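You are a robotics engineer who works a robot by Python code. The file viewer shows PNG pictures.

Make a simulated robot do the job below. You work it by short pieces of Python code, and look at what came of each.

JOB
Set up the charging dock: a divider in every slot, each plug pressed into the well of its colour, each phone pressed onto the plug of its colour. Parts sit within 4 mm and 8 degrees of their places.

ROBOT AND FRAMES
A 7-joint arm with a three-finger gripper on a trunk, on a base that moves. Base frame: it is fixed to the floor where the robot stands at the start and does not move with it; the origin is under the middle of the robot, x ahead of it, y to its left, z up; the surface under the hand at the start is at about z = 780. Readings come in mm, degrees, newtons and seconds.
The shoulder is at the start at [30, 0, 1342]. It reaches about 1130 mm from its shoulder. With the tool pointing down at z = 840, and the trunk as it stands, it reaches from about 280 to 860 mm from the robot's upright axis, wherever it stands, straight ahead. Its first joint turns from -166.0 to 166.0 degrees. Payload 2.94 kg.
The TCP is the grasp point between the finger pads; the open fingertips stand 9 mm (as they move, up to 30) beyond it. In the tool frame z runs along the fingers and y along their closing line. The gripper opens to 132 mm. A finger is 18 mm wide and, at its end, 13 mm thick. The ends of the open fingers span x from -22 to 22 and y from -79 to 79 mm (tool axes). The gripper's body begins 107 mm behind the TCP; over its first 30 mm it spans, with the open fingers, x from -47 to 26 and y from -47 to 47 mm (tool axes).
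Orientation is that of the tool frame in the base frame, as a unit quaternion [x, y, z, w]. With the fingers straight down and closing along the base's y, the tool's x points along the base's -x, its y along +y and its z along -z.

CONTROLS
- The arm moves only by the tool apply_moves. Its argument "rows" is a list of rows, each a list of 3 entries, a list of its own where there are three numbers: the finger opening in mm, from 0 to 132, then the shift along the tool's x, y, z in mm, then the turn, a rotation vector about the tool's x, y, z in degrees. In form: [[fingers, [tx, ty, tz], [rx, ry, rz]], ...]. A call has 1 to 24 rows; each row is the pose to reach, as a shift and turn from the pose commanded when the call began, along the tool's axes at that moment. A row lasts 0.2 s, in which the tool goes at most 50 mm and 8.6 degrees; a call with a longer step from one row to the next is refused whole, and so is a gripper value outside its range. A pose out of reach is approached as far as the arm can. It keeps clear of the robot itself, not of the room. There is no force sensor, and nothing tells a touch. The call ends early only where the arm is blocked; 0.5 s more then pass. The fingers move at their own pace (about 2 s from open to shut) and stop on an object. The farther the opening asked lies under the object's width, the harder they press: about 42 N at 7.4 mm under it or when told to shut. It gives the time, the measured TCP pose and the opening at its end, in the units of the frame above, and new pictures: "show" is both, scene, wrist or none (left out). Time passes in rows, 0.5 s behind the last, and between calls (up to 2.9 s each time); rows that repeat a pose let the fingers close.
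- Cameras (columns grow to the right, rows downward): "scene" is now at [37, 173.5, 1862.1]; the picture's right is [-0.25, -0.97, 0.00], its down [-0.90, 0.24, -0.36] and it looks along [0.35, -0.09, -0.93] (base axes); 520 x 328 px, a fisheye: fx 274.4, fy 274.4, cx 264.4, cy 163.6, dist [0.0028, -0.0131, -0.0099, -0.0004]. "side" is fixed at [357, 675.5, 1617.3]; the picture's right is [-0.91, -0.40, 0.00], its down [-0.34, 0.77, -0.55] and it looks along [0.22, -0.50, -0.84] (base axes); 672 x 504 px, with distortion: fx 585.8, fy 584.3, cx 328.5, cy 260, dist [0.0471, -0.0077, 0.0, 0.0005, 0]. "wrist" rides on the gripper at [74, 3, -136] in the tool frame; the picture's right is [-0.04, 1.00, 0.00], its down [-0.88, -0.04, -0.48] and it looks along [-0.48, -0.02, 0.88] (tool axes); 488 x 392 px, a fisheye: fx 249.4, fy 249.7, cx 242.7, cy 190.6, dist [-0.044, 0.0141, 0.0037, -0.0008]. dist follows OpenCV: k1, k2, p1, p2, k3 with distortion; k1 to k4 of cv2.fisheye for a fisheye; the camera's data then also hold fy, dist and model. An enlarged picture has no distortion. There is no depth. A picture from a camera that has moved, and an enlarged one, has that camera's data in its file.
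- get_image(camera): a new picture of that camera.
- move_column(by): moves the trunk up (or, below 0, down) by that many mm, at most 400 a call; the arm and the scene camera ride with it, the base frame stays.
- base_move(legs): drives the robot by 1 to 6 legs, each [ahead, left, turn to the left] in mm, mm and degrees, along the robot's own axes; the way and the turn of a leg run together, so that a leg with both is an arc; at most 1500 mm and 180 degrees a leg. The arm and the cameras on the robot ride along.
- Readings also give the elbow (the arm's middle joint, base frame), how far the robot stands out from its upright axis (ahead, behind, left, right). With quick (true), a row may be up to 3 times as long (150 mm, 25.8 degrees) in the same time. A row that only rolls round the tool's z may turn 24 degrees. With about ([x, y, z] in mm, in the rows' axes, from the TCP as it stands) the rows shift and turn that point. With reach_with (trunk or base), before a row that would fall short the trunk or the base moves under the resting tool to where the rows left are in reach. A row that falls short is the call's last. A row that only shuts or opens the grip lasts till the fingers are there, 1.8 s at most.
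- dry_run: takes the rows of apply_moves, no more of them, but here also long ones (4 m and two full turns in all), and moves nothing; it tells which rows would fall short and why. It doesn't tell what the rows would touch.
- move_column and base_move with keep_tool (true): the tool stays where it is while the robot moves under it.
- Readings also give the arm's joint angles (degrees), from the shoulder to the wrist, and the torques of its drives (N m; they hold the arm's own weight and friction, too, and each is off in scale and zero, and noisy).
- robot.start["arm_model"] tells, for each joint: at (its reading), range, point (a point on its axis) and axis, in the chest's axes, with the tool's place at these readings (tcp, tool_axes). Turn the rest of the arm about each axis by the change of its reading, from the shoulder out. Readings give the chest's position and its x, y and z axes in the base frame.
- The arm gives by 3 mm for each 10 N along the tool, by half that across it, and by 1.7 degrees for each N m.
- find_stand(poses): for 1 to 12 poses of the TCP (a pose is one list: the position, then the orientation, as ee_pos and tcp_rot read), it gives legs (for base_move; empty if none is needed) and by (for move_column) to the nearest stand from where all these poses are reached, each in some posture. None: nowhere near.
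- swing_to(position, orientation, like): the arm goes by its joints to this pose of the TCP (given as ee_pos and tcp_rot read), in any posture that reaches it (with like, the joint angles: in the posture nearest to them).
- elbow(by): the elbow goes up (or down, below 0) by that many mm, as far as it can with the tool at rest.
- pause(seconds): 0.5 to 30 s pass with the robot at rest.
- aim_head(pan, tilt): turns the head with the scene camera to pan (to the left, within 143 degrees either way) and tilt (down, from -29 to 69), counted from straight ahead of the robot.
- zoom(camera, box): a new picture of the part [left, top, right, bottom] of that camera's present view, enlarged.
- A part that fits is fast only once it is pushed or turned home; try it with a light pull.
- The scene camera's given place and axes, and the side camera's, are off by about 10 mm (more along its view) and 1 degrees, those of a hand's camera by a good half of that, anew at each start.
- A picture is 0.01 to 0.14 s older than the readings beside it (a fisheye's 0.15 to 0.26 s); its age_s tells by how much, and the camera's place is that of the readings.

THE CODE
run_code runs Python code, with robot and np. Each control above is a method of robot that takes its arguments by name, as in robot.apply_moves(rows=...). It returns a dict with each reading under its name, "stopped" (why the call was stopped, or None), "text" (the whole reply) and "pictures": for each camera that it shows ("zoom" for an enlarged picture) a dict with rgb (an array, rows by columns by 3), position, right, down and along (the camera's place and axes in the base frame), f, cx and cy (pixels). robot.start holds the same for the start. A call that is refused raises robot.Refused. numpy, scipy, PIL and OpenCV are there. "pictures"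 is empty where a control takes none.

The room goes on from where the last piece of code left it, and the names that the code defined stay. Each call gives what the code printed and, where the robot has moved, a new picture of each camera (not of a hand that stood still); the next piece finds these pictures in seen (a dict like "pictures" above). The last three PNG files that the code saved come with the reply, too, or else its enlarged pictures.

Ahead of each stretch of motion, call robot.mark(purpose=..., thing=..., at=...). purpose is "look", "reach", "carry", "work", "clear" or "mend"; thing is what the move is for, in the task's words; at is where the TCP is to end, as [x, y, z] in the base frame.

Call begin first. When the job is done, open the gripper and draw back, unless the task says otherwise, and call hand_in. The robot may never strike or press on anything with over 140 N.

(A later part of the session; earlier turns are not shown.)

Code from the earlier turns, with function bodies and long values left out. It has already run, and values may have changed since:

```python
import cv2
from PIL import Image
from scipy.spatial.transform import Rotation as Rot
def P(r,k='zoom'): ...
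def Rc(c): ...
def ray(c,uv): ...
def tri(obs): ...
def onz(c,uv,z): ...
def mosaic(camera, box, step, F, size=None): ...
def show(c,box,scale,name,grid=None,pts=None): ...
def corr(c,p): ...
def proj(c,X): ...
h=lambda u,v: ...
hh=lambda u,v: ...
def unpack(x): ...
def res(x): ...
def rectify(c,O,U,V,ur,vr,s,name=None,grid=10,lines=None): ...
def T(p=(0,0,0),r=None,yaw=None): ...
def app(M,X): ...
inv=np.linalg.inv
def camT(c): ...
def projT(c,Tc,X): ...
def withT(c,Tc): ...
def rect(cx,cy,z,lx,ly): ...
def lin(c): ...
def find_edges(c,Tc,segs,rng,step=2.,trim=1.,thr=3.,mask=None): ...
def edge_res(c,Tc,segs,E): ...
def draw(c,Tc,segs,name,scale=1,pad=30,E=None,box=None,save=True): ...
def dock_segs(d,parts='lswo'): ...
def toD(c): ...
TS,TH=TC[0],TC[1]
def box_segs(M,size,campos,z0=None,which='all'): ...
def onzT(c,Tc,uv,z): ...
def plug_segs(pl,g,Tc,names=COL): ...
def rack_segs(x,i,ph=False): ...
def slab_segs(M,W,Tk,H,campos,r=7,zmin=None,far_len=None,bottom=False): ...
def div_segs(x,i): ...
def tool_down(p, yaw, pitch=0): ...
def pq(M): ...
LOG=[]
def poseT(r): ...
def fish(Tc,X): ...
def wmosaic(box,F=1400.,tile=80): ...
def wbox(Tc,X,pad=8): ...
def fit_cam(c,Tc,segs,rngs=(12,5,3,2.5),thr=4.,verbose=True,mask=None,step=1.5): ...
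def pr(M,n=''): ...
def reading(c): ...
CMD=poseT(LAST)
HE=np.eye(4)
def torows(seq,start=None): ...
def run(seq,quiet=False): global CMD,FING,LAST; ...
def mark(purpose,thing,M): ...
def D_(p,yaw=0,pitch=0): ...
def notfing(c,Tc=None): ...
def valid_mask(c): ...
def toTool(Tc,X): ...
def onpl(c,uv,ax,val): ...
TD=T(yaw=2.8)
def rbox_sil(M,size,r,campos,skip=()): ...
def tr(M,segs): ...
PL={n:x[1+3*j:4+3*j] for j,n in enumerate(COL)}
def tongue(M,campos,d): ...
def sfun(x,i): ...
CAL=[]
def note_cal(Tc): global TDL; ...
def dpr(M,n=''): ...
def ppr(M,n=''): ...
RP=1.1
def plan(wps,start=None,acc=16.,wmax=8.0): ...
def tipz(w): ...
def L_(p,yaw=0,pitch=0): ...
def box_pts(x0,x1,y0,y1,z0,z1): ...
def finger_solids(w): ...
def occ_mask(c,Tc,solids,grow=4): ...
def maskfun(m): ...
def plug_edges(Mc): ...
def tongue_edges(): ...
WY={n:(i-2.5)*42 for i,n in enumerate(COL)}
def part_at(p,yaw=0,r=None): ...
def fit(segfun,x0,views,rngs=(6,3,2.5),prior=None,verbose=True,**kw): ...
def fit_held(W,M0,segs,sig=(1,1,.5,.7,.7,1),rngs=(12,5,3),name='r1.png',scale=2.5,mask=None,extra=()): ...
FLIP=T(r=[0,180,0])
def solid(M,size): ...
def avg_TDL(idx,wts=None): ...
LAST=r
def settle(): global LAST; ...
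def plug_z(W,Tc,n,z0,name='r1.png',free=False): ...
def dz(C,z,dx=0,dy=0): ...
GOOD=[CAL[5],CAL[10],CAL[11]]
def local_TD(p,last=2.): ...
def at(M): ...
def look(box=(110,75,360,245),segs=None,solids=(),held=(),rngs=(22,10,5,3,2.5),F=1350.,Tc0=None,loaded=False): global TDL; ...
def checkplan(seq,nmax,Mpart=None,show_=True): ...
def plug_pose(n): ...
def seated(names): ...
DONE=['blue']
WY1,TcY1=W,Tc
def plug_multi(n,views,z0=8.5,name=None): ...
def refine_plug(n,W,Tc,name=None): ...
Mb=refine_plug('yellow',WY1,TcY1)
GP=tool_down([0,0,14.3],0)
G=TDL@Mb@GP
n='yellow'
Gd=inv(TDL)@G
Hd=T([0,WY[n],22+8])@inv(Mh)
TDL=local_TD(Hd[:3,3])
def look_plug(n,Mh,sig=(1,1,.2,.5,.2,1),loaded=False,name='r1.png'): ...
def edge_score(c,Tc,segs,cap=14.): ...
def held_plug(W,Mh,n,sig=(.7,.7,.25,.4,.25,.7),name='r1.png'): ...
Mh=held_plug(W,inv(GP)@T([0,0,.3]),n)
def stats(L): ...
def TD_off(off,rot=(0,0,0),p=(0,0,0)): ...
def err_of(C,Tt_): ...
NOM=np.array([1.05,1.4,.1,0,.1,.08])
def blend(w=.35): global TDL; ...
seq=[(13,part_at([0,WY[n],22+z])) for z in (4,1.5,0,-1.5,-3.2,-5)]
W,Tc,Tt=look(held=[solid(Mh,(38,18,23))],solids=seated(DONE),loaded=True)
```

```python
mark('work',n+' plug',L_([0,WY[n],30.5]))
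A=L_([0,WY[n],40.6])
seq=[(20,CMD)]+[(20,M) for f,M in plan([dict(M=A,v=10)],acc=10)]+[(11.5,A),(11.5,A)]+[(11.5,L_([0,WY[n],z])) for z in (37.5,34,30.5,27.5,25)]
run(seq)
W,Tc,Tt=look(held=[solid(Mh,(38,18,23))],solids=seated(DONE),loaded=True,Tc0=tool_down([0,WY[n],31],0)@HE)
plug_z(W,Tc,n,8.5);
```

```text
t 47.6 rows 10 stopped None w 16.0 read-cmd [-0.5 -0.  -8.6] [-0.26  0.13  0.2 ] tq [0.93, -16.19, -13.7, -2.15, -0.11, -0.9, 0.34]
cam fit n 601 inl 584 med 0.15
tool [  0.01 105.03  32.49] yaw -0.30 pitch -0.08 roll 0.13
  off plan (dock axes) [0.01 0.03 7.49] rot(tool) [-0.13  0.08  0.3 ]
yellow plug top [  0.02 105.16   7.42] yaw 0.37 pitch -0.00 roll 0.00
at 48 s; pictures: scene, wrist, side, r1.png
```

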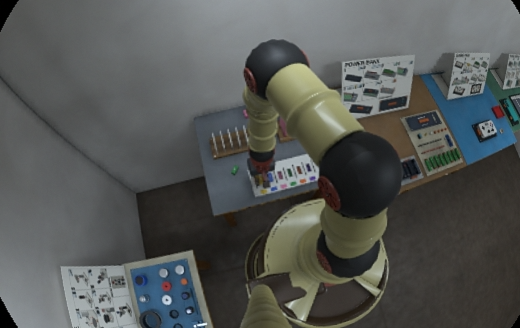

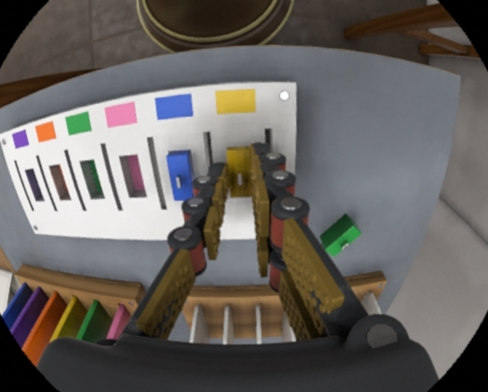

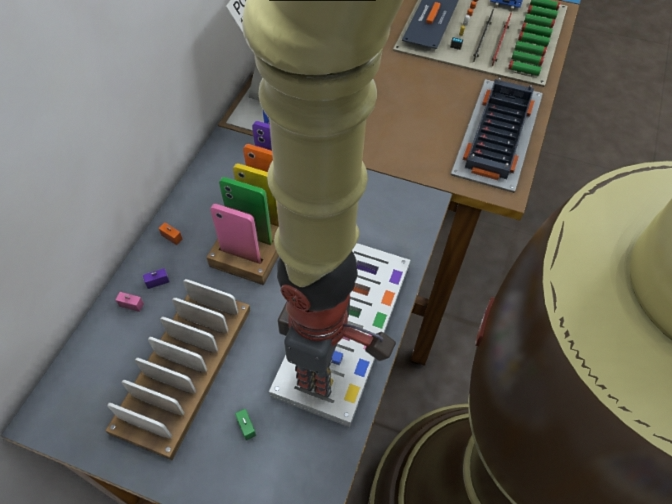

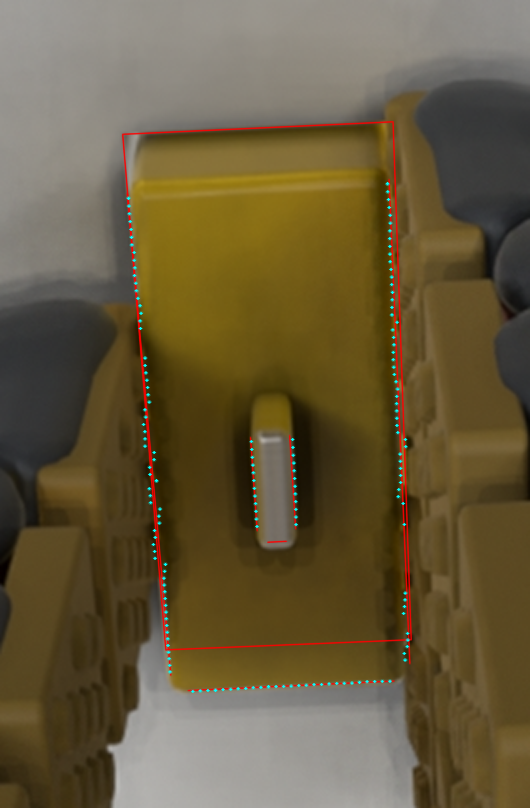

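```python
run([(11.5,L_([0,WY[n],z])) for z in (29,33,35)])
W,Tc,Tt=look(held=[solid(Mh,(38,18,23))],solids=seated(DONE),loaded=True,Tc0=Tc)
plug_z(W,Tc,n,8.);
Mp=T([0,63,9]); plug_multi('blue',[(W,Tc,1),(WY1,TcY1,1)])
```

```text
t 48.9 rows 3 stopped None w 16.0 read-cmd [-0.5  0.1  1.3] [-0.04  0.13  0.2 ] tq [0.52, -27.46, -20.59, -1.99, 0.06, 0.24, 0.28]
cam fit n 603 inl 588 med 0.15
tool [  0.01 105.11  32.72] yaw -0.31 pitch -0.11 roll 0.02
  off plan (dock axes) [ 0.01  0.11 -2.28] rot(tool) [-0.02  0.11  0.31]
yellow plug top [  0.02 105.19   7.63] yaw 0.37 pitch -0.00 roll 0.00
blue plug top [-0.21 63.25  9.4 ] yaw -0.16 pitch -0.00 roll 0.00
at 49 s; pictures: scene, wrist, side, r1.png
```

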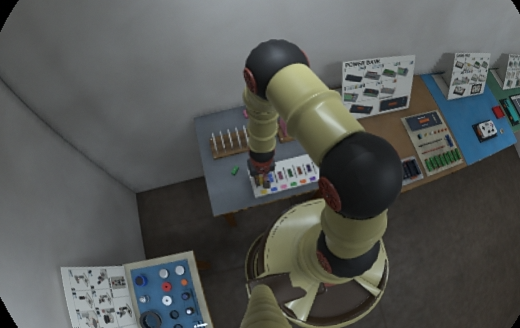

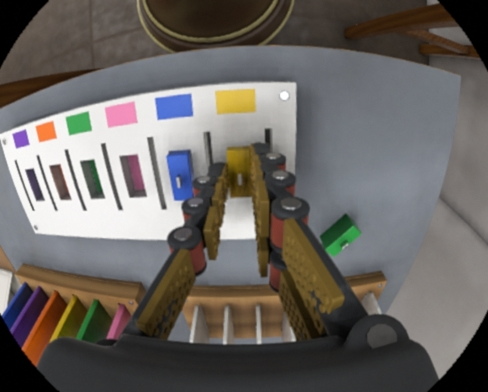

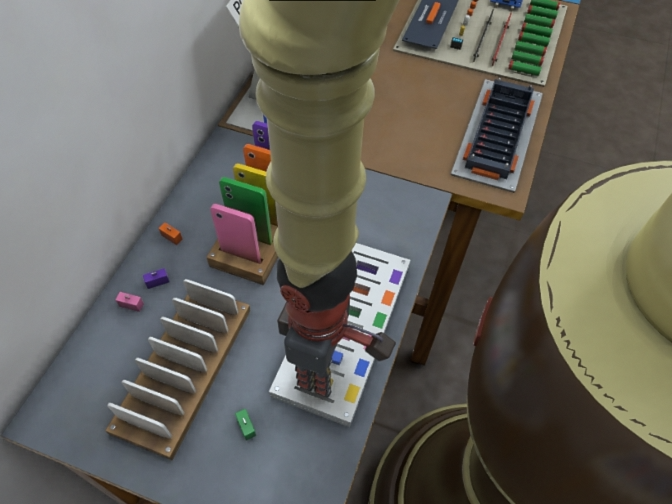

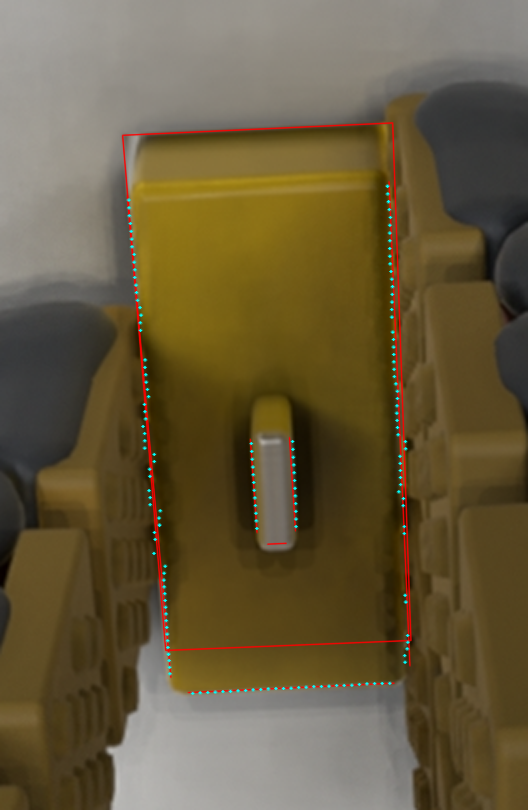

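```python
DONE=['blue','yellow']
mark('clear','yellow plug',L_([0,105,52]))
run([(22,CMD)])
n='blue'; mark('mend','blue plug',L_([0,63,32]))
A=L_([0,63,33.6])
seq=checkplan(plan([dict(M=L_([0,105,57]),r=10),dict(M=L_([0,63,57]),r=10),dict(M=A,v=14)],acc=12),9)
seq+=[(22,A),(11.5,A),(11.5,A)]+[(11.5,L_([0,63,z])) for z in (31,28,25,25,29,33,34.5)]
run(seq)
W,Tc,Tt=look(held=[solid(Mh,(38,18,23))],solids=seated(DONE),loaded=True,Tc0=tool_down([0,WY[n],32],0)@HE)
plug_z(W,Tc,n,8.);
```

```text
t 50.3 rows 1 stopped None w 22.4 read-cmd [-1.2  0.5 -0.2] [0.08 0.14 0.2 ] tq [0.9, -24.28, -19.3, -1.61, -0.08, 0.02, 0.28]
 22.0 [ -0.   105.    40.34] yaw -0.00 pitch -0.00 roll 0.00
 22.0 [ -0.   101.54  55.31] yaw -0.00 pitch -0.00 roll 0.00
 22.0 [-0.   77.87 57.  ] yaw -0.00 pitch -0.00 roll 0.00
 22.0 [ 0.   63.77 51.77] yaw -0.00 pitch -0.00 roll 0.00
 22.0 [-0.   63.   38.94] yaw -0.00 pitch -0.00 roll 0.00
 22.0 [-0.  63.  33.6] yaw -0.00 pitch -0.00 roll 0.00
t 54.8 rows 16 stopped None w 16.0 read-cmd [ 0.6 -0.9  1.7] [-0.26  0.13  0.2 ] tq [0.18, -25.84, -23.05, -1.02, 0.03, 0.06, 0.31]
cam fit n 846 inl 826 med 0.17
tool [-1.22 62.83 31.71] yaw -0.28 pitch 0.01 roll -0.00
  off plan (dock axes) [-1.22 -0.17 -2.79] rot(tool) [ 0.   -0.01  0.28]
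blue plug top [ 0.03 62.73  8.05] yaw -0.01 pitch -0.00 roll 0.00
at 55 s; pictures: scene, wrist, side, r1.png
```

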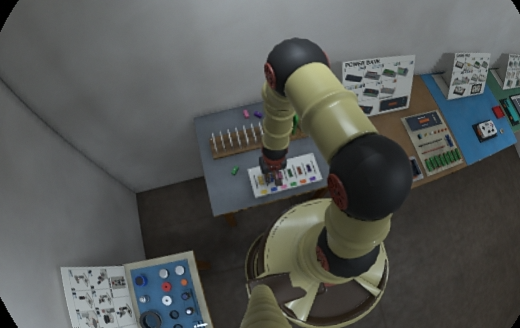

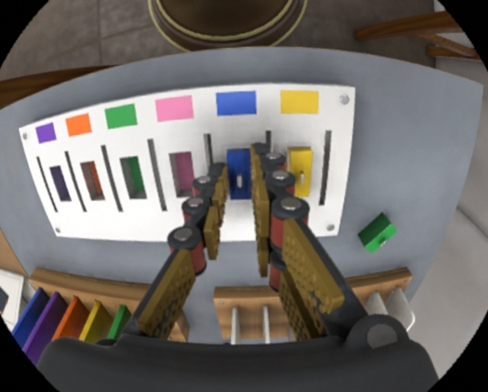

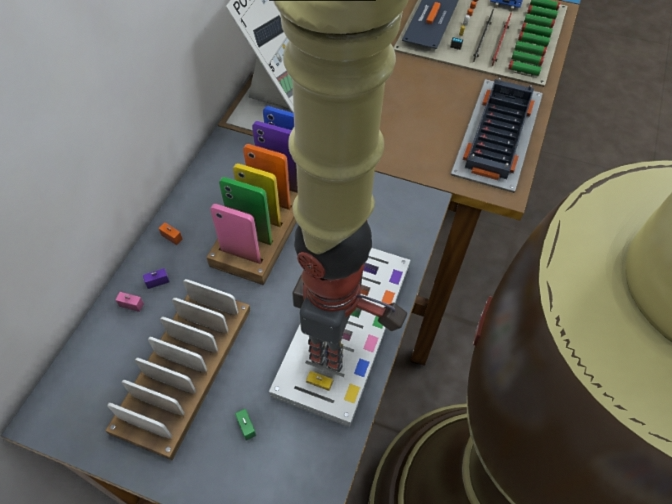

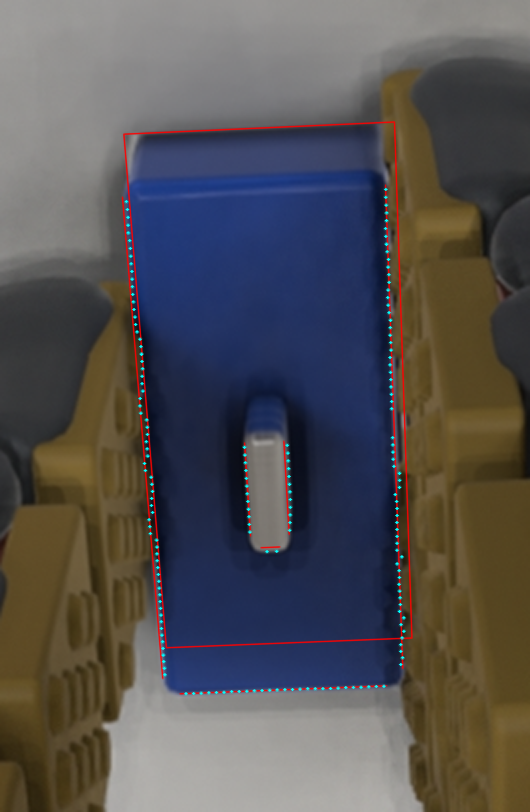

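```python
def tipz(w): return float(np.interp(w,[0,4,8.3,16,22,28,45],[26,27.1,28.1,29.4,30,30.4,30.8]))
def N_(M,e=None):
    e=NOM if e is None else e
    return TD_off(e[:3],e[3:],M[:3,3])@M
PL['green']=np.array([75.7,196.8,-43.2])
n='green'; Mb=plug_pose(n); Hd=Mb@tool_down([0,0,41],0)
mark('clear','blue plug',N_(tool_down([0,63,55],0)))
run([(24,CMD)])
mark('reach',n+' plug',N_(Mb@GP))
TDL=TD_off(NOM[:3],NOM[3:],Hd[:3,3])
run(checkplan(plan([dict(M=N_(tool_down([0,63,62],0)),r=14),dict(M=N_(Mb@tool_down([0,0,66],0)),r=14),dict(M=N_(Hd),v=20)]),12))
W,Tc,Tt=look(box=(60,110,300,300),solids=seated(DONE)); print(err_of(*CAL[-1]))
Mb=refine_plug(n,W,Tc); ppr(Mb)
draw(W,Tc,W['segs']+tr(Mb,rbox_sil(Mb,(36,16,22),RP,Tc[:3,3])),'r1.png',.7,E=W['E'],box=[0,0,W['rgb'].shape[1],W['rgb'].shape[0]]);
```

```text
t 56.2 rows 1 stopped None w 24.4 read-cmd [ 0.1 -0.6 -1. ] [0.08 0.02 0.32] tq [0.61, -23.3, -18.98, -1.86, 0.0, 0.03, 0.32]
 24.0 [-0.07 62.84 42.19] yaw 0.00 pitch -0.06 roll 0.06
 24.0 [ 2.69 67.31 59.98] yaw -0.81 pitch -0.00 roll 0.00
 24.0 [12.78 85.16 62.44] yaw -7.18 pitch -0.00 roll 0.00
 24.0 [ 26.17 108.9   62.77] yaw -14.84 pitch -0.00 roll 0.00
 24.0 [ 39.56 132.65  63.1 ] yaw -22.50 pitch -0.00 roll 0.00
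 24.0 [ 52.95 156.39  63.44] yaw -30.16 pitch -0.00 roll 0.00
 24.0 [ 65.75 179.08  63.75] yaw -37.48 pitch -0.00 roll 0.00
 24.0 [ 73.41 192.67  61.5 ] yaw -42.55 pitch -0.00 roll 0.00
 24.0 [ 75.71 196.8   46.33] yaw -43.20 pitch -0.00 roll 0.00
 24.0 [ 75.7 196.8  39. ] yaw -43.20 pitch -0.00 roll 0.00
t 59.3 rows 10 stopped None w 24.4 read-cmd [ 1.6 -1.3  1.3] [0.18 0.03 0.01] tq [0.35, -33.34, -18.67, -1.4, 0.04, -0.18, 0.27]
cam fit n 941 inl 838 med 0.29
tool [ 75.2  196.89  37.1 ] yaw -43.27 pitch -0.12 roll -0.14
  off plan (dock axes) [-0.5   0.09 -1.9 ] rot(tool) [0.14 0.12 0.07]
[ 0.55  1.49 -1.8  -0.02  0.28  0.01]
[-0.26 -0.16  0.48] n [177] med 0.38
 [ 75.4  196.86  -2.  ] yaw -42.72 pitch -0.00 roll 0.00
at 60 s; pictures: scene, wrist, side, r1.png
```

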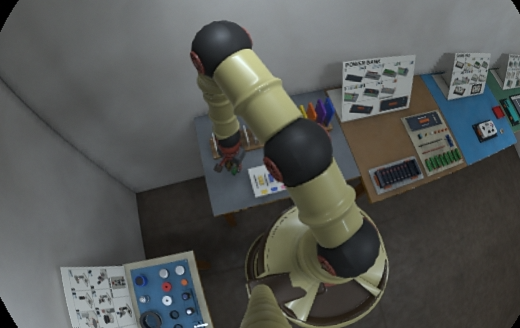

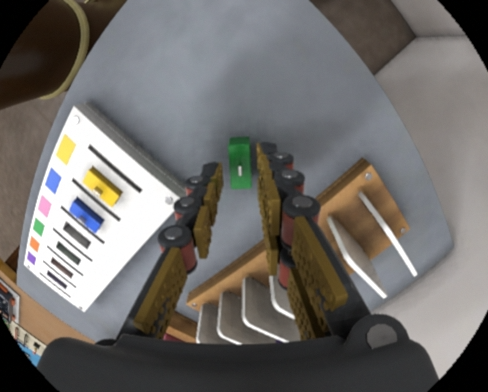

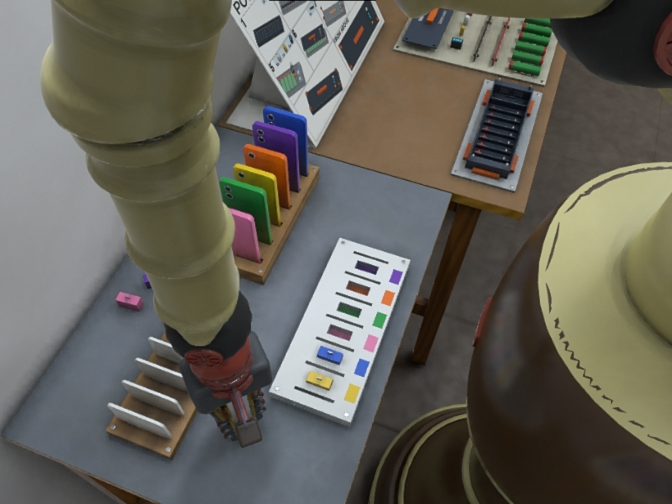

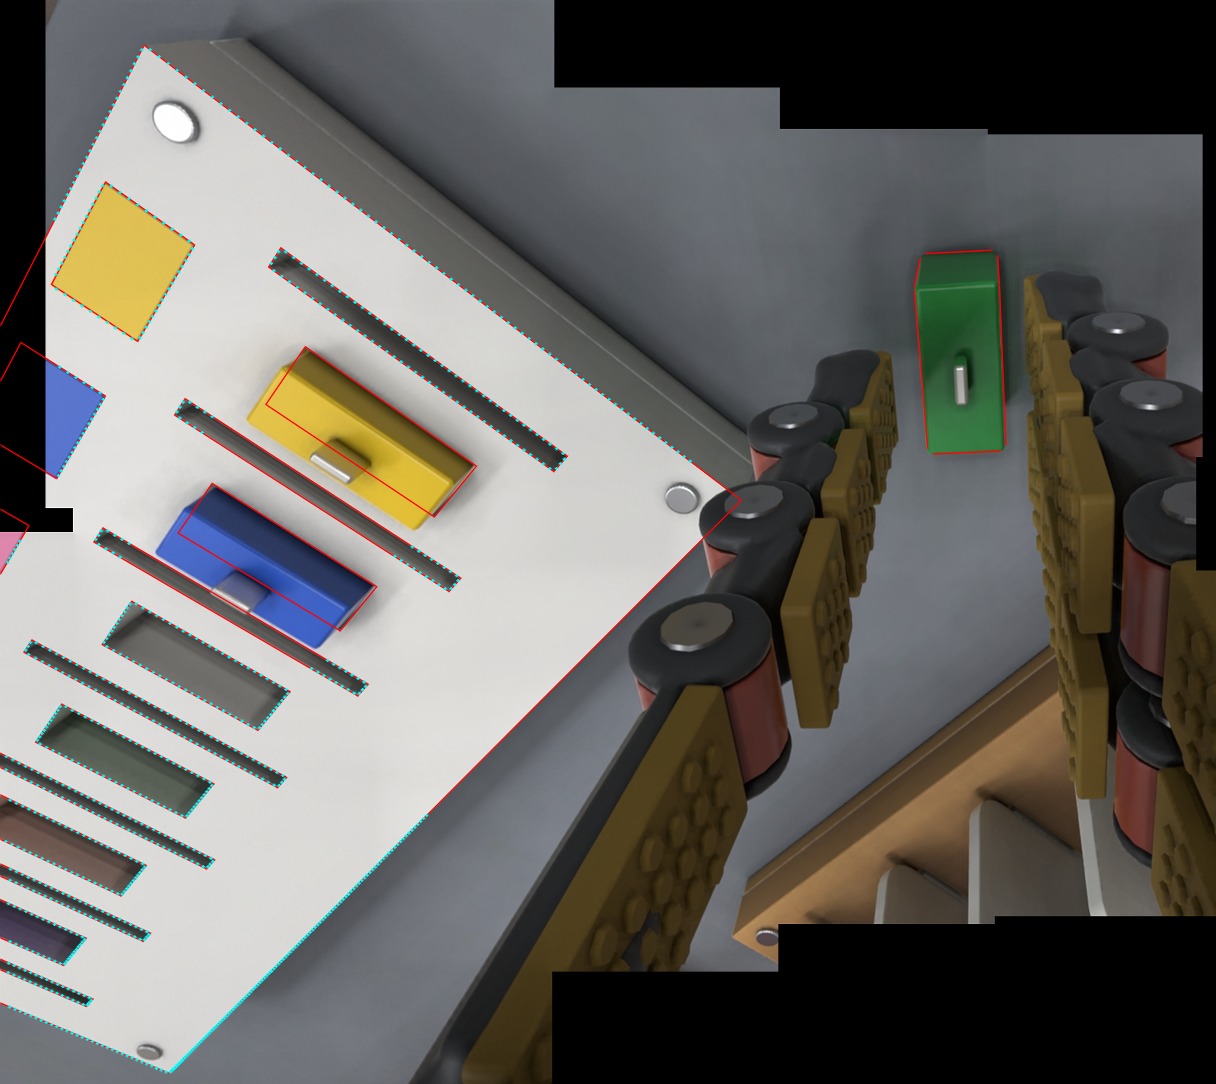

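```python
blend(.55)
G=TDL@Mb@GP
run(checkplan(plan([dict(M=G,v=14)],acc=10),5,show_=False)+[(13,G)])
assert 14.5<LAST['width']<17.5
W,Tc,Tt=look(box=(60,110,300,300),solids=seated(DONE),held=[solid(inv(GP),(38,18,23))]); print(err_of(*CAL[-1]))
Mh=inv(Tt)@Mb@T([0,0,.3]); ppr(FLIP@Mh,'expected in hand')
Mh=held_plug(W,Mh,n,sig=(.7,.7,.15,.4,.15,.7),name=None)
def carry_plug(n,Mh,via):
    global TDL
    Hd=T([0,WY[n],22+7])@inv(Mh)
    mark('carry',n+' plug',N_(T([0,WY[n],17])@inv(Mh)))
    seq=plan(via+[dict(M=N_(T([0,0,22])@Hd),r=14),dict(M=N_(Hd),v=14)])
    TDL=TD_off(NOM[:3],NOM[3:],Hd[:3,3]); run(checkplan(seq,24,Mh))
    W,Tc,Tt=look(held=[solid(Mh,(38,18,23))],solids=seated(DONE)); print(err_of(*CAL[-1]))
    return held_plug(W,Mh,n,sig=(.5,.5,.1,.4,.15,.7))
Mh=carry_plug(n,Mh,[dict(M=TDL@T([0,0,54])@Tt,r=20)])
```

```text
error now [ 0.55  1.49 -1.8  -0.02  0.28  0.01] used [ 0.78  1.45 -0.95 -0.01  0.2   0.04]
t 61.8 rows 5 stopped None w 15.9 read-cmd [-0.3 -1.5  0. ] [0.14 0.14 0.02] tq [0.44, -32.95, -18.63, -1.75, -0.04, -0.09, 0.33]
cam fit n 539 inl 492 med 0.31
tool [ 74.6  195.97  12.28] yaw -42.75 pitch -0.11 roll -0.08
  off plan (dock axes) [-0.8  -0.89 -0.02] rot(tool) [0.08 0.11 0.03]
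[-0.1   0.55 -0.97  0.    0.34  0.01]
expected in hand [  0.01   1.22 -13.98] yaw 0.03 pitch 0.11 roll 0.08
x search -0.1
[-0.09 -0.33 -0.01  0.17 -0.01 -0.51] n [162] med 0.73
plug in hand [ -0.18   0.89 -13.99] yaw -0.47 pitch 0.12 roll 0.26
plug bottom in dock [ 75.08 196.8  -23.71] yaw -43.23 pitch 0.01 roll 0.17
 13.0 [ 75.86 197.7    6.44] yaw -43.16 pitch 0.19 roll 0.34
 13.0 [ 75.77 197.7   28.06] yaw -43.16 pitch 0.19 roll 0.34
 13.0 [ 71.03 184.31  52.59] yaw -40.60 pitch 0.18 roll 0.31
 13.0 [ 57.89 146.34  52.7 ] yaw -33.01 pitch 0.17 roll 0.25
 13.0 [ 44.58 107.87  52.31] yaw -25.42 pitch 0.14 roll 0.18
 13.0 [31.27 69.39 51.92] yaw -17.82 pitch 0.11 roll 0.12
 13.0 [17.96 30.89 51.53] yaw -10.23 pitch 0.07 roll 0.07
 13.0 [ 6.97 -0.92 51.2 ] yaw -3.96 pitch 0.03 roll 0.02
 13.0 [  1.34 -17.18  48.04] yaw -0.19 pitch 0.00 roll 0.00
 13.0 [  0.01 -21.    36.16] yaw -0.00 pitch -0.00 roll -0.00
 13.0 [ -0. -21.  29.] yaw -0.00 pitch -0.00 roll -0.00
t 65.1 rows 11 stopped None w 15.9 read-cmd [ 0.4 -0.8  1.8] [-0.26 -0.14 -0.01] tq [0.3, -29.17, -13.37, 1.14, -0.08, 0.12, 0.39]
cam fit n 912 inl 889 med 0.18
tool [ -0.16 -22.03  40.72] yaw 0.41 pitch -0.02 roll -0.13
  off plan (dock axes) [-0.38 -0.2  -2.27] rot(tool) [-0.12 -0.11  0.06]
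[ 0.67  1.2  -2.17  0.13 -0.    0.02]
x search 0.3
[ 0.01 -0.75 -0.04  0.36 -0.01  0.38] n [228] med 0.61
plug in hand [  0.13   0.14 -14.03] yaw -0.09 pitch 0.13 roll 0.62
plug bottom in dock [  0.   -21.73   4.69] yaw 0.32 pitch 0.12 roll 0.48
at 66 s; pictures: scene, wrist, side, r1.png
```

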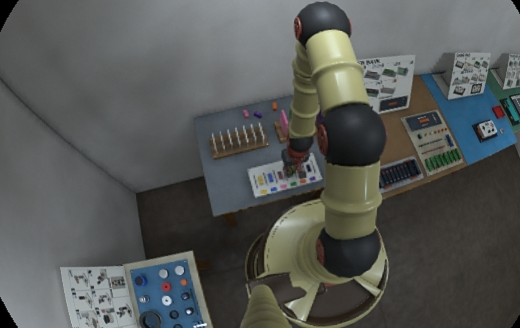

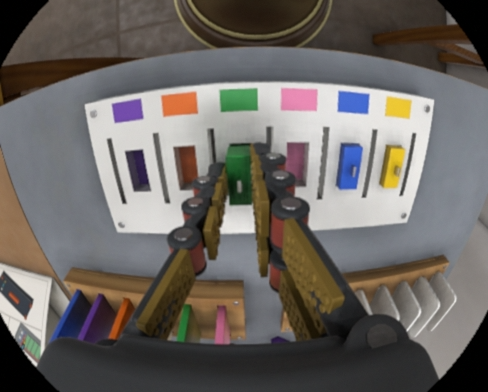

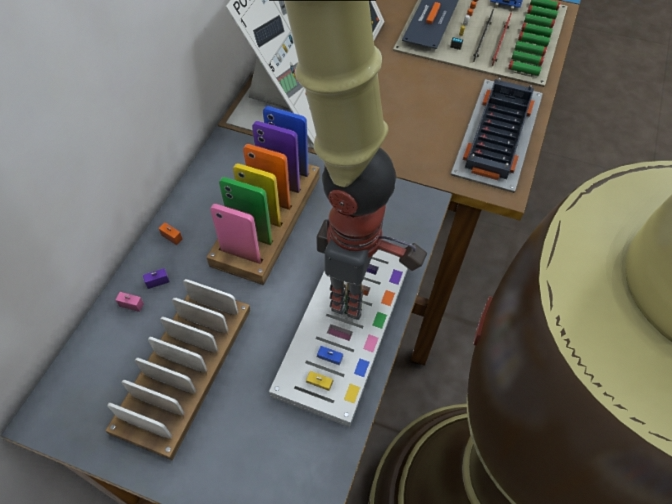

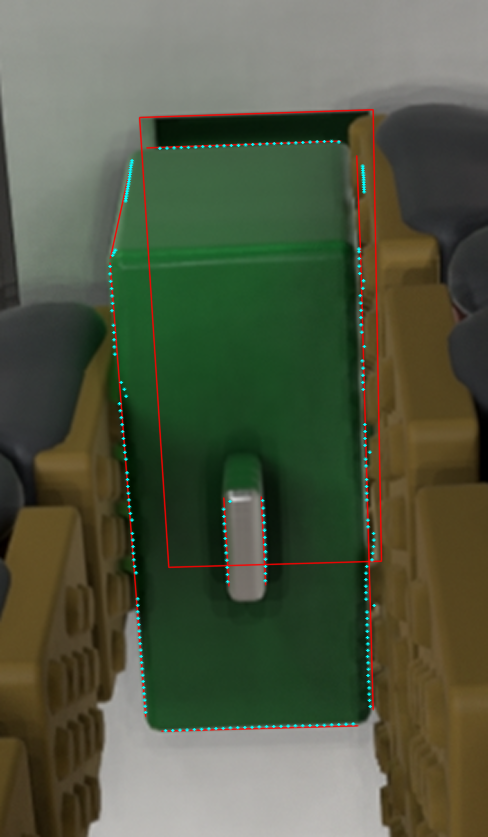

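```python
def square(Mh,y=.08,yaw=.15,roll=-.15):
    """the pads fix y, yaw and roll of a held thing; x, z and pitch stay as measured"""
    X=FLIP@Mh; e=Rot.from_matrix(X[:3,:3]).as_euler('ZYX',degrees=True)
    Y=np.eye(4); Y[:3,:3]=Rot.from_euler('ZYX',[yaw,e[1],roll],degrees=True).as_matrix(); Y[:3,3]=[X[0,3],y,X[2,3]]
    return inv(FLIP)@Y
Mh=held_plug(W_:=None or globals()['W'],square(Mh),n,sig=(.3,.1,.1,.15,.15,.3),name=None) if False else square(Mh)
Tt=CAL[-1][1]; ppr(Tt@Mh@T([0,0,-22]),'bottom')
def insert_plug(n,Mh,w=.45,zs=(4,1.5,0,-1.5,-3.2,-5)):
    blend(w); z0=(CAL[-1][1]@Mh)[2,3]-22
    run([(13,TDL@T([0,WY[n],22+z])@inv(Mh)) for z in zs if z<z0-1])
    W,Tc,Tt=look(held=[solid(Mh,(38,18,23))],solids=seated(DONE),loaded=True); B=Tt@Mh@T([0,0,-22]); ppr(B,'plug bottom in dock'); print(err_of(*CAL[-1]))
    draw(W,HE,tr(Mh,plug_edges(Mh))+tr(inv(Tt),rect(0,WY[n],0,37,17)),'r1.png',1.6,pad=60)
    return W,B
W,B=insert_plug(n,Mh)
```

```text
bottom [  0.   -22.09   4.69] yaw 0.56 pitch 0.12 roll -0.28
error now [ 0.67  1.2  -2.17  0.13 -0.    0.02] used [ 0.88  1.31 -0.92  0.06  0.05  0.05]
t 66.9 rows 5 stopped None w 15.9 read-cmd [ 1.1 -0.4 -0.7] [ 0.21  0.04 -0.04] tq [0.86, -28.08, -16.08, 0.12, 0.09, -0.53, 0.32]
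cam fit n 856 inl 837 med 0.18
tool [ -0.14 -21.03  32.08] yaw -0.10 pitch -0.16 roll -0.12
  off plan (dock axes) [-0.05  0.09  1.05] rot(tool) [ 0.27  0.03 -0.05]
plug bottom in dock [ -0.07 -21.08  -3.95] yaw 0.05 pitch -0.03 roll -0.27
[ 0.82  1.4   0.13 -0.22  0.08  0.1 ]
at 67 s; pictures: scene, wrist, side, r1.png
```

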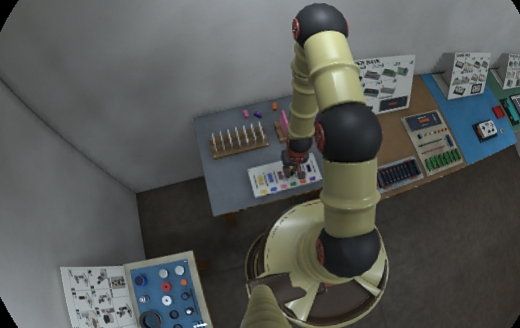

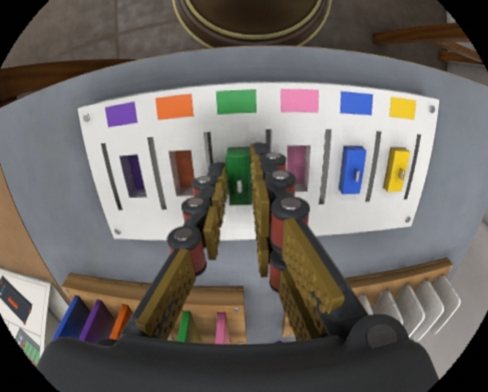

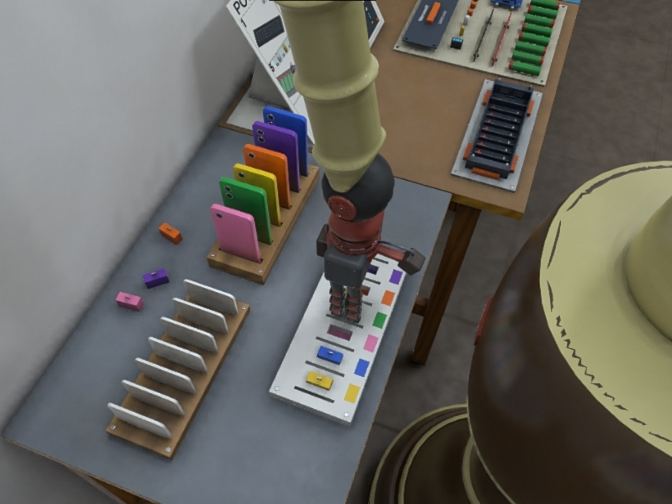

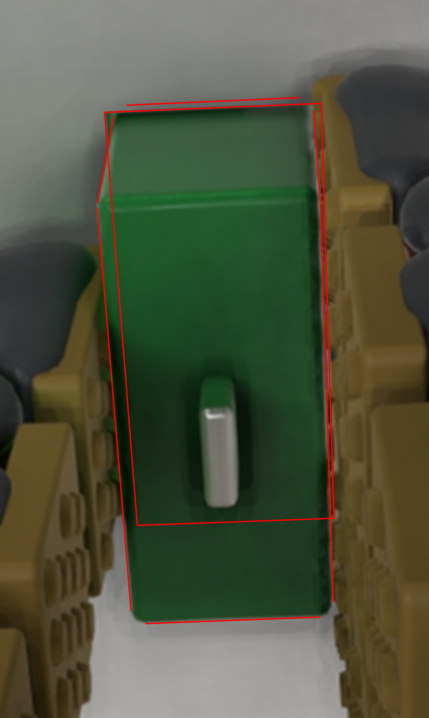

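```python
def press_plug(n,B):
    global TDL
    TDL=TD_off(NOM[:3],NOM[3:],(0,WY[n],35)); zt=B[2,3]+22
    mark('work',n+' plug',L_([0,WY[n],32]))
    A=L_([0,WY[n],zt+23.7])
    seq=[(20,CMD)]+[(20,M) for f,M in plan([dict(M=A,v=10)],acc=10)]+[(11.5,A),(11.5,A)]
    seq+=[(11.5,L_([0,WY[n],z])) for z in (zt+20.5,34.5,31,27.5,25,25,29.5,33,34.7)]
    run(seq)
    W,Tc,Tt=look(held=[solid(T([0,0,23],r=[0,180,0]),(38,18,10))],solids=seated(DONE+[n]),loaded=True,Tc0=tool_down([0,WY[n],32],0)@HE)
    M=plug_z(W,Tc,n,8.)
    if M[2,3]<8.6: DONE.append(n)
    return W
W=press_plug(n,B); print(DONE)
```

```text
t 71.9 rows 14 stopped None w 15.9 read-cmd [ 0.5 -2.   4.4] [-0.12  0.21  0.08] tq [1.1, -34.29, -19.12, 1.48, 0.04, -0.42, 0.34]
cam fit n 851 inl 831 med 0.19
tool [ -0.52 -21.59  31.11] yaw -0.11 pitch -0.07 roll 0.14
  off plan (dock axes) [-0.52 -0.59 -3.59] rot(tool) [-0.14  0.07  0.11]
green plug top [  0.03 -21.61   8.88] yaw 0.62 pitch -0.00 roll 0.00
['blue', 'yellow']
at 72 s; pictures: scene, wrist, side, r1.png
```

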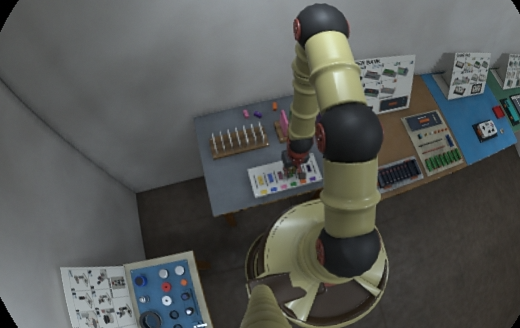

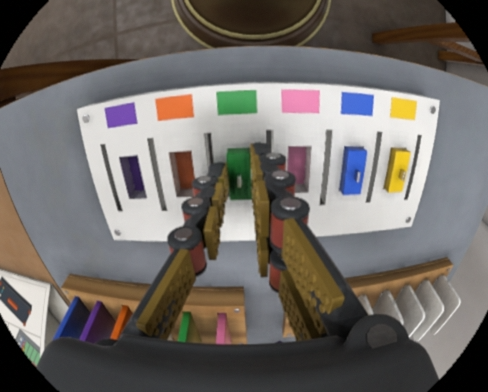

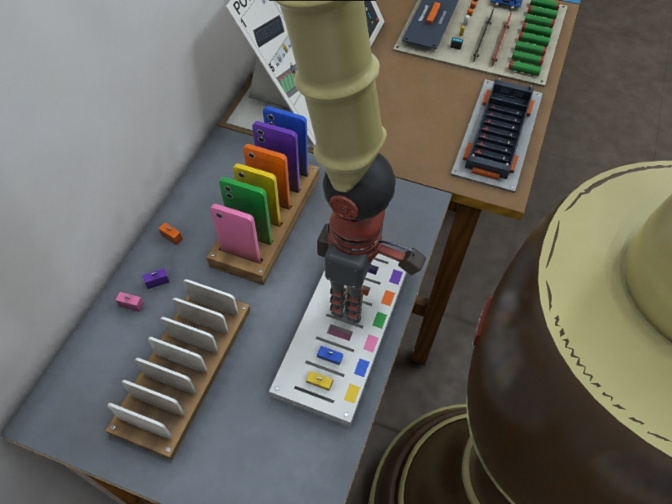

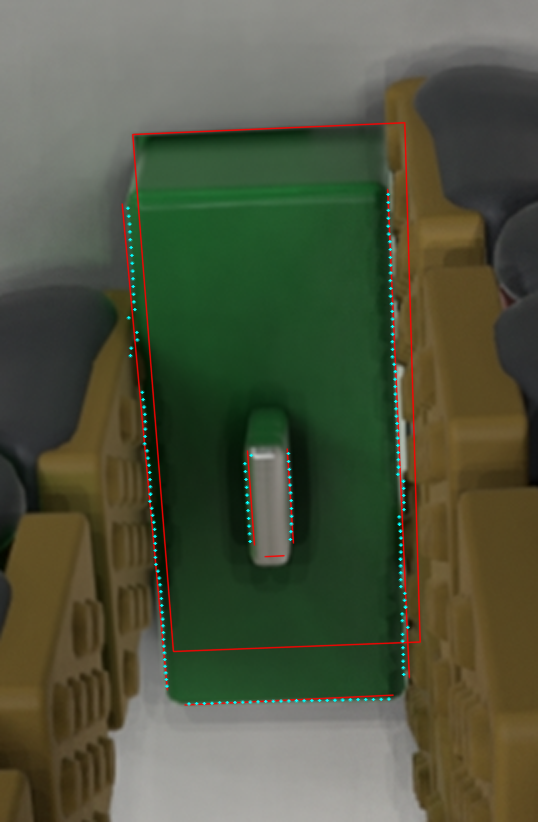

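```python
Wg2=W
MS8=mosaic('side',[295,270,407,354],(112,84),3500.)
ims=[]
for M in (T([0,-21.5,8.9]),T([.5,-21.5,8.])):
    c0=projT(MS8,TS,[-18,-21,5])[0]
    ims.append(draw(MS8,TS,tr(M,rbox_sil(M,(36,16,22),RP,TS[:3,3]))+tr(M,tongue_edges()),'',6,box=[c0[0]-50,c0[1]-50,int(c0[0]-50)+100,int(c0[1]-50)+100],save=False))
Image.fromarray(np.hstack(ims)).save('r1.png')
for nn in ('blue','yellow'): plug_multi(nn,[(MS8,TS,1),(Wg2,Wg2['Tc'],1)] if nn=='blue' else [(mosaic('side',[270,340,382,424],(112,84),3500.),TS,1),(Wg2,Wg2['Tc'],1)])
show(MS8,[0,0,MS8['rgb'].shape[1],MS8['rgb'].shape[0]],1.8,'r2.png')
```

```text
blue plug top [-0.06 62.87  8.27] yaw 0.04 pitch -0.00 roll 0.00
yellow plug top [  0.05 105.1    7.81] yaw 0.02 pitch -0.00 roll 0.00
at 72 s; pictures: r1.png, r2.png
```

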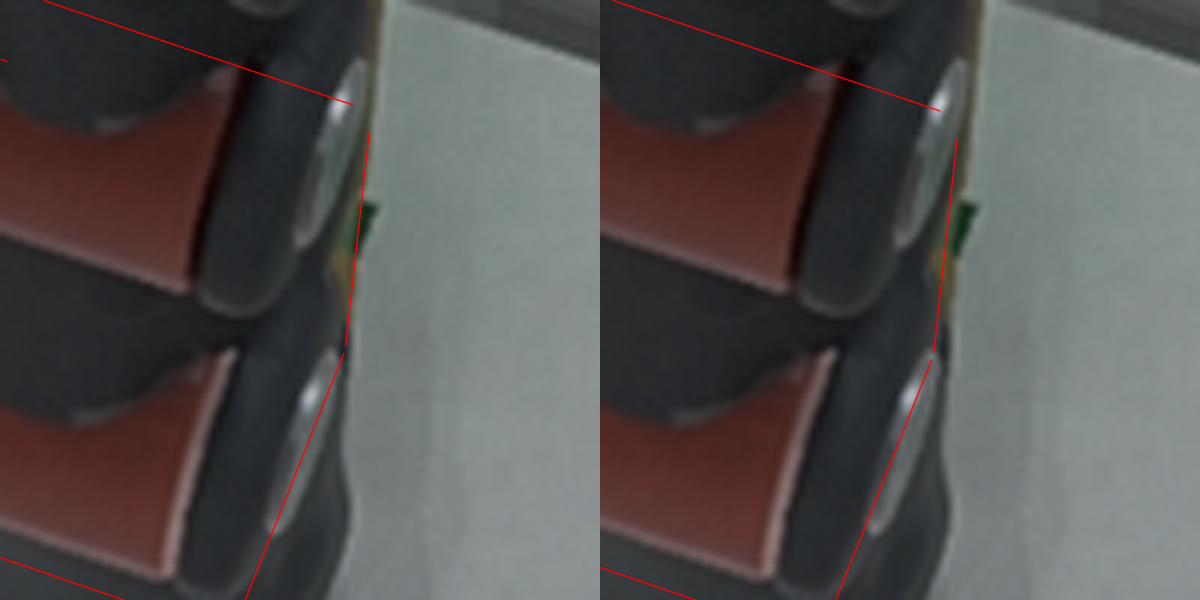

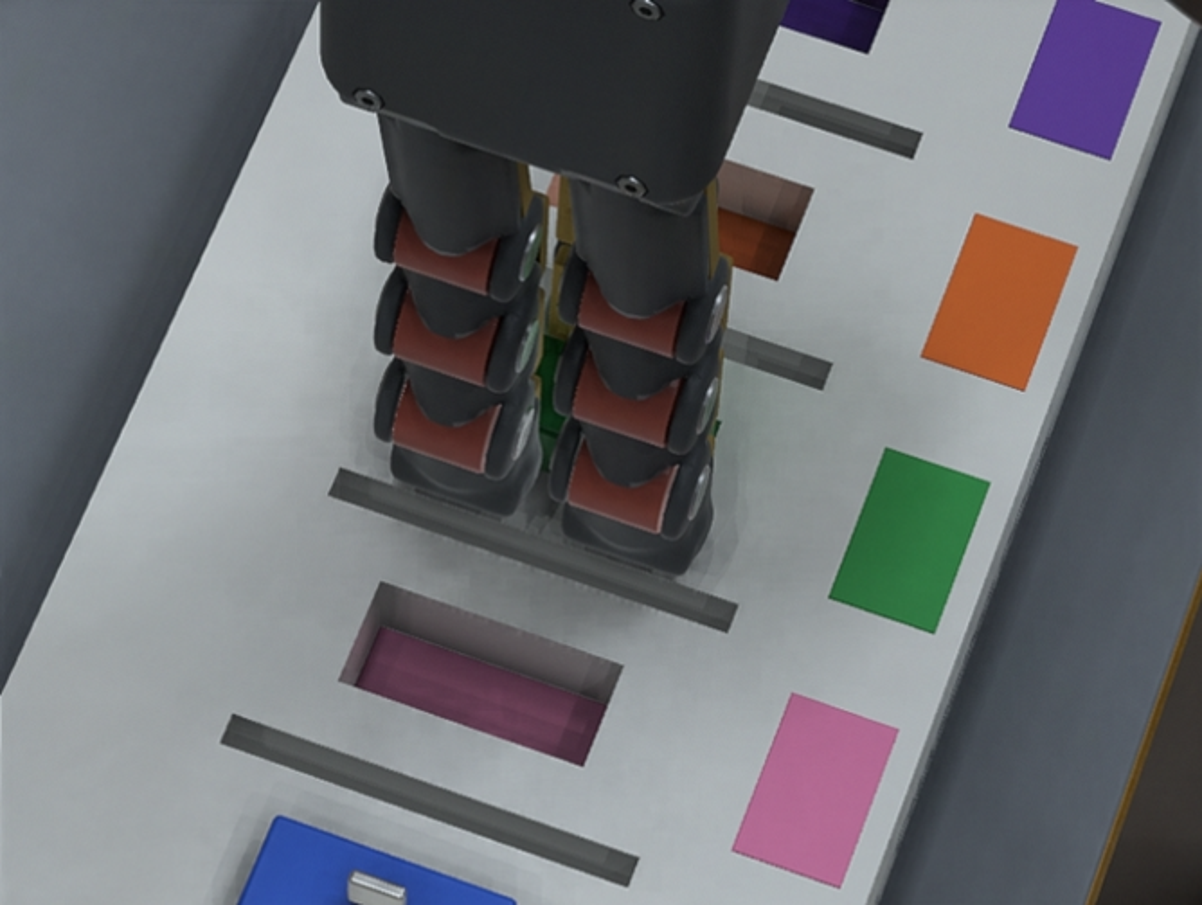

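```python
run([(11.5,L_([0,WY[n],z])) for z in (30,26,22.5)])
W,Tc,Tt=look(solids=seated(DONE+[n]),loaded=True,Tc0=Wg2['Tc']); print(LAST['joint torques'])
M=plug_z(W,Tc,n,8.)
```

```text
t 73.3 rows 3 stopped None w 15.9 read-cmd [ 0.8 -1.  -9.3] [-0.11 -0.13  0.08] tq [0.94, -21.58, -13.11, -1.58, -0.06, -0.73, 0.31]
cam fit n 835 inl 818 med 0.18
tool [ -0.66 -21.38  29.85] yaw -0.13 pitch 0.14 roll 0.03
  off plan (dock axes) [-0.66 -0.38  7.35] rot(tool) [-0.03 -0.14  0.13]
[0.98, -22.28, -13.28, -1.8, 0.09, -0.75, 0.33]
green plug top [  0.02 -21.53   7.77] yaw 0.12 pitch -0.00 roll 0.00
at 74 s; pictures: scene, wrist, side, r1.png
```

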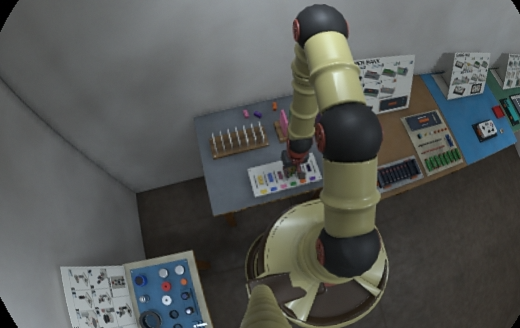

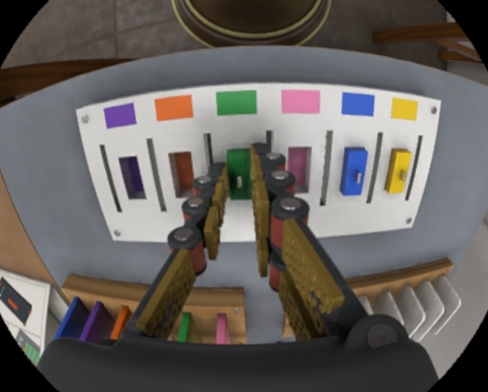

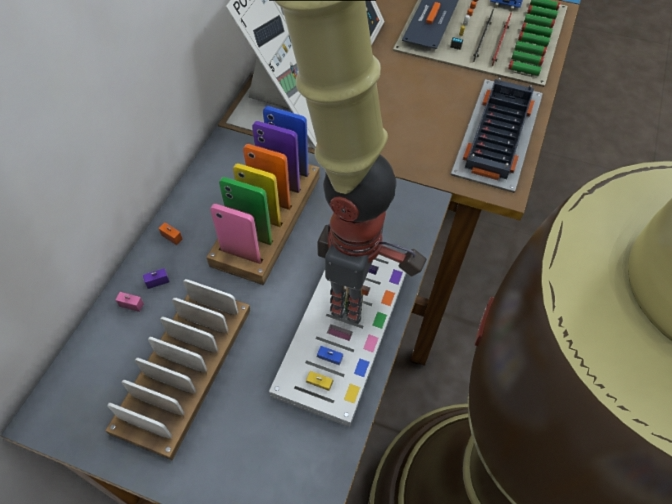

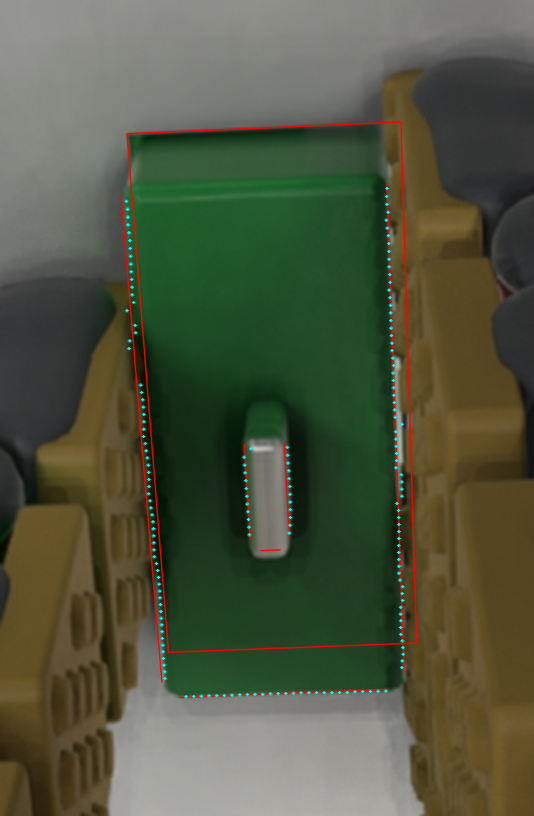

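```python
run([(11.5,L_([0,WY[n],z])) for z in (26.5,30.5,32.6)])
W,Tc,Tt=look(solids=seated(DONE+[n]),loaded=True,Tc0=Tc); print(LAST['joint torques'])
M=plug_z(W,Tc,n,8.)
```

```text
t 74.8 rows 3 stopped None w 15.9 read-cmd [ 0.7 -1.1  0.3] [-0.11  0.1  -0.03] tq [1.6, -33.56, -18.41, 1.55, -0.28, -0.52, 0.58]
cam fit n 845 inl 828 med 0.18
tool [ -0.6  -21.47  30.43] yaw -0.11 pitch 0.04 roll 0.14
  off plan (dock axes) [-0.6  -0.47 -2.17] rot(tool) [-0.14 -0.04  0.11]
[0.96, -33.35, -17.98, 2.14, 0.09, -0.31, 0.28]
green plug top [  0.03 -21.49   8.25] yaw 0.58 pitch -0.00 roll 0.00
at 75 s; pictures: scene, wrist, side, r1.png
```

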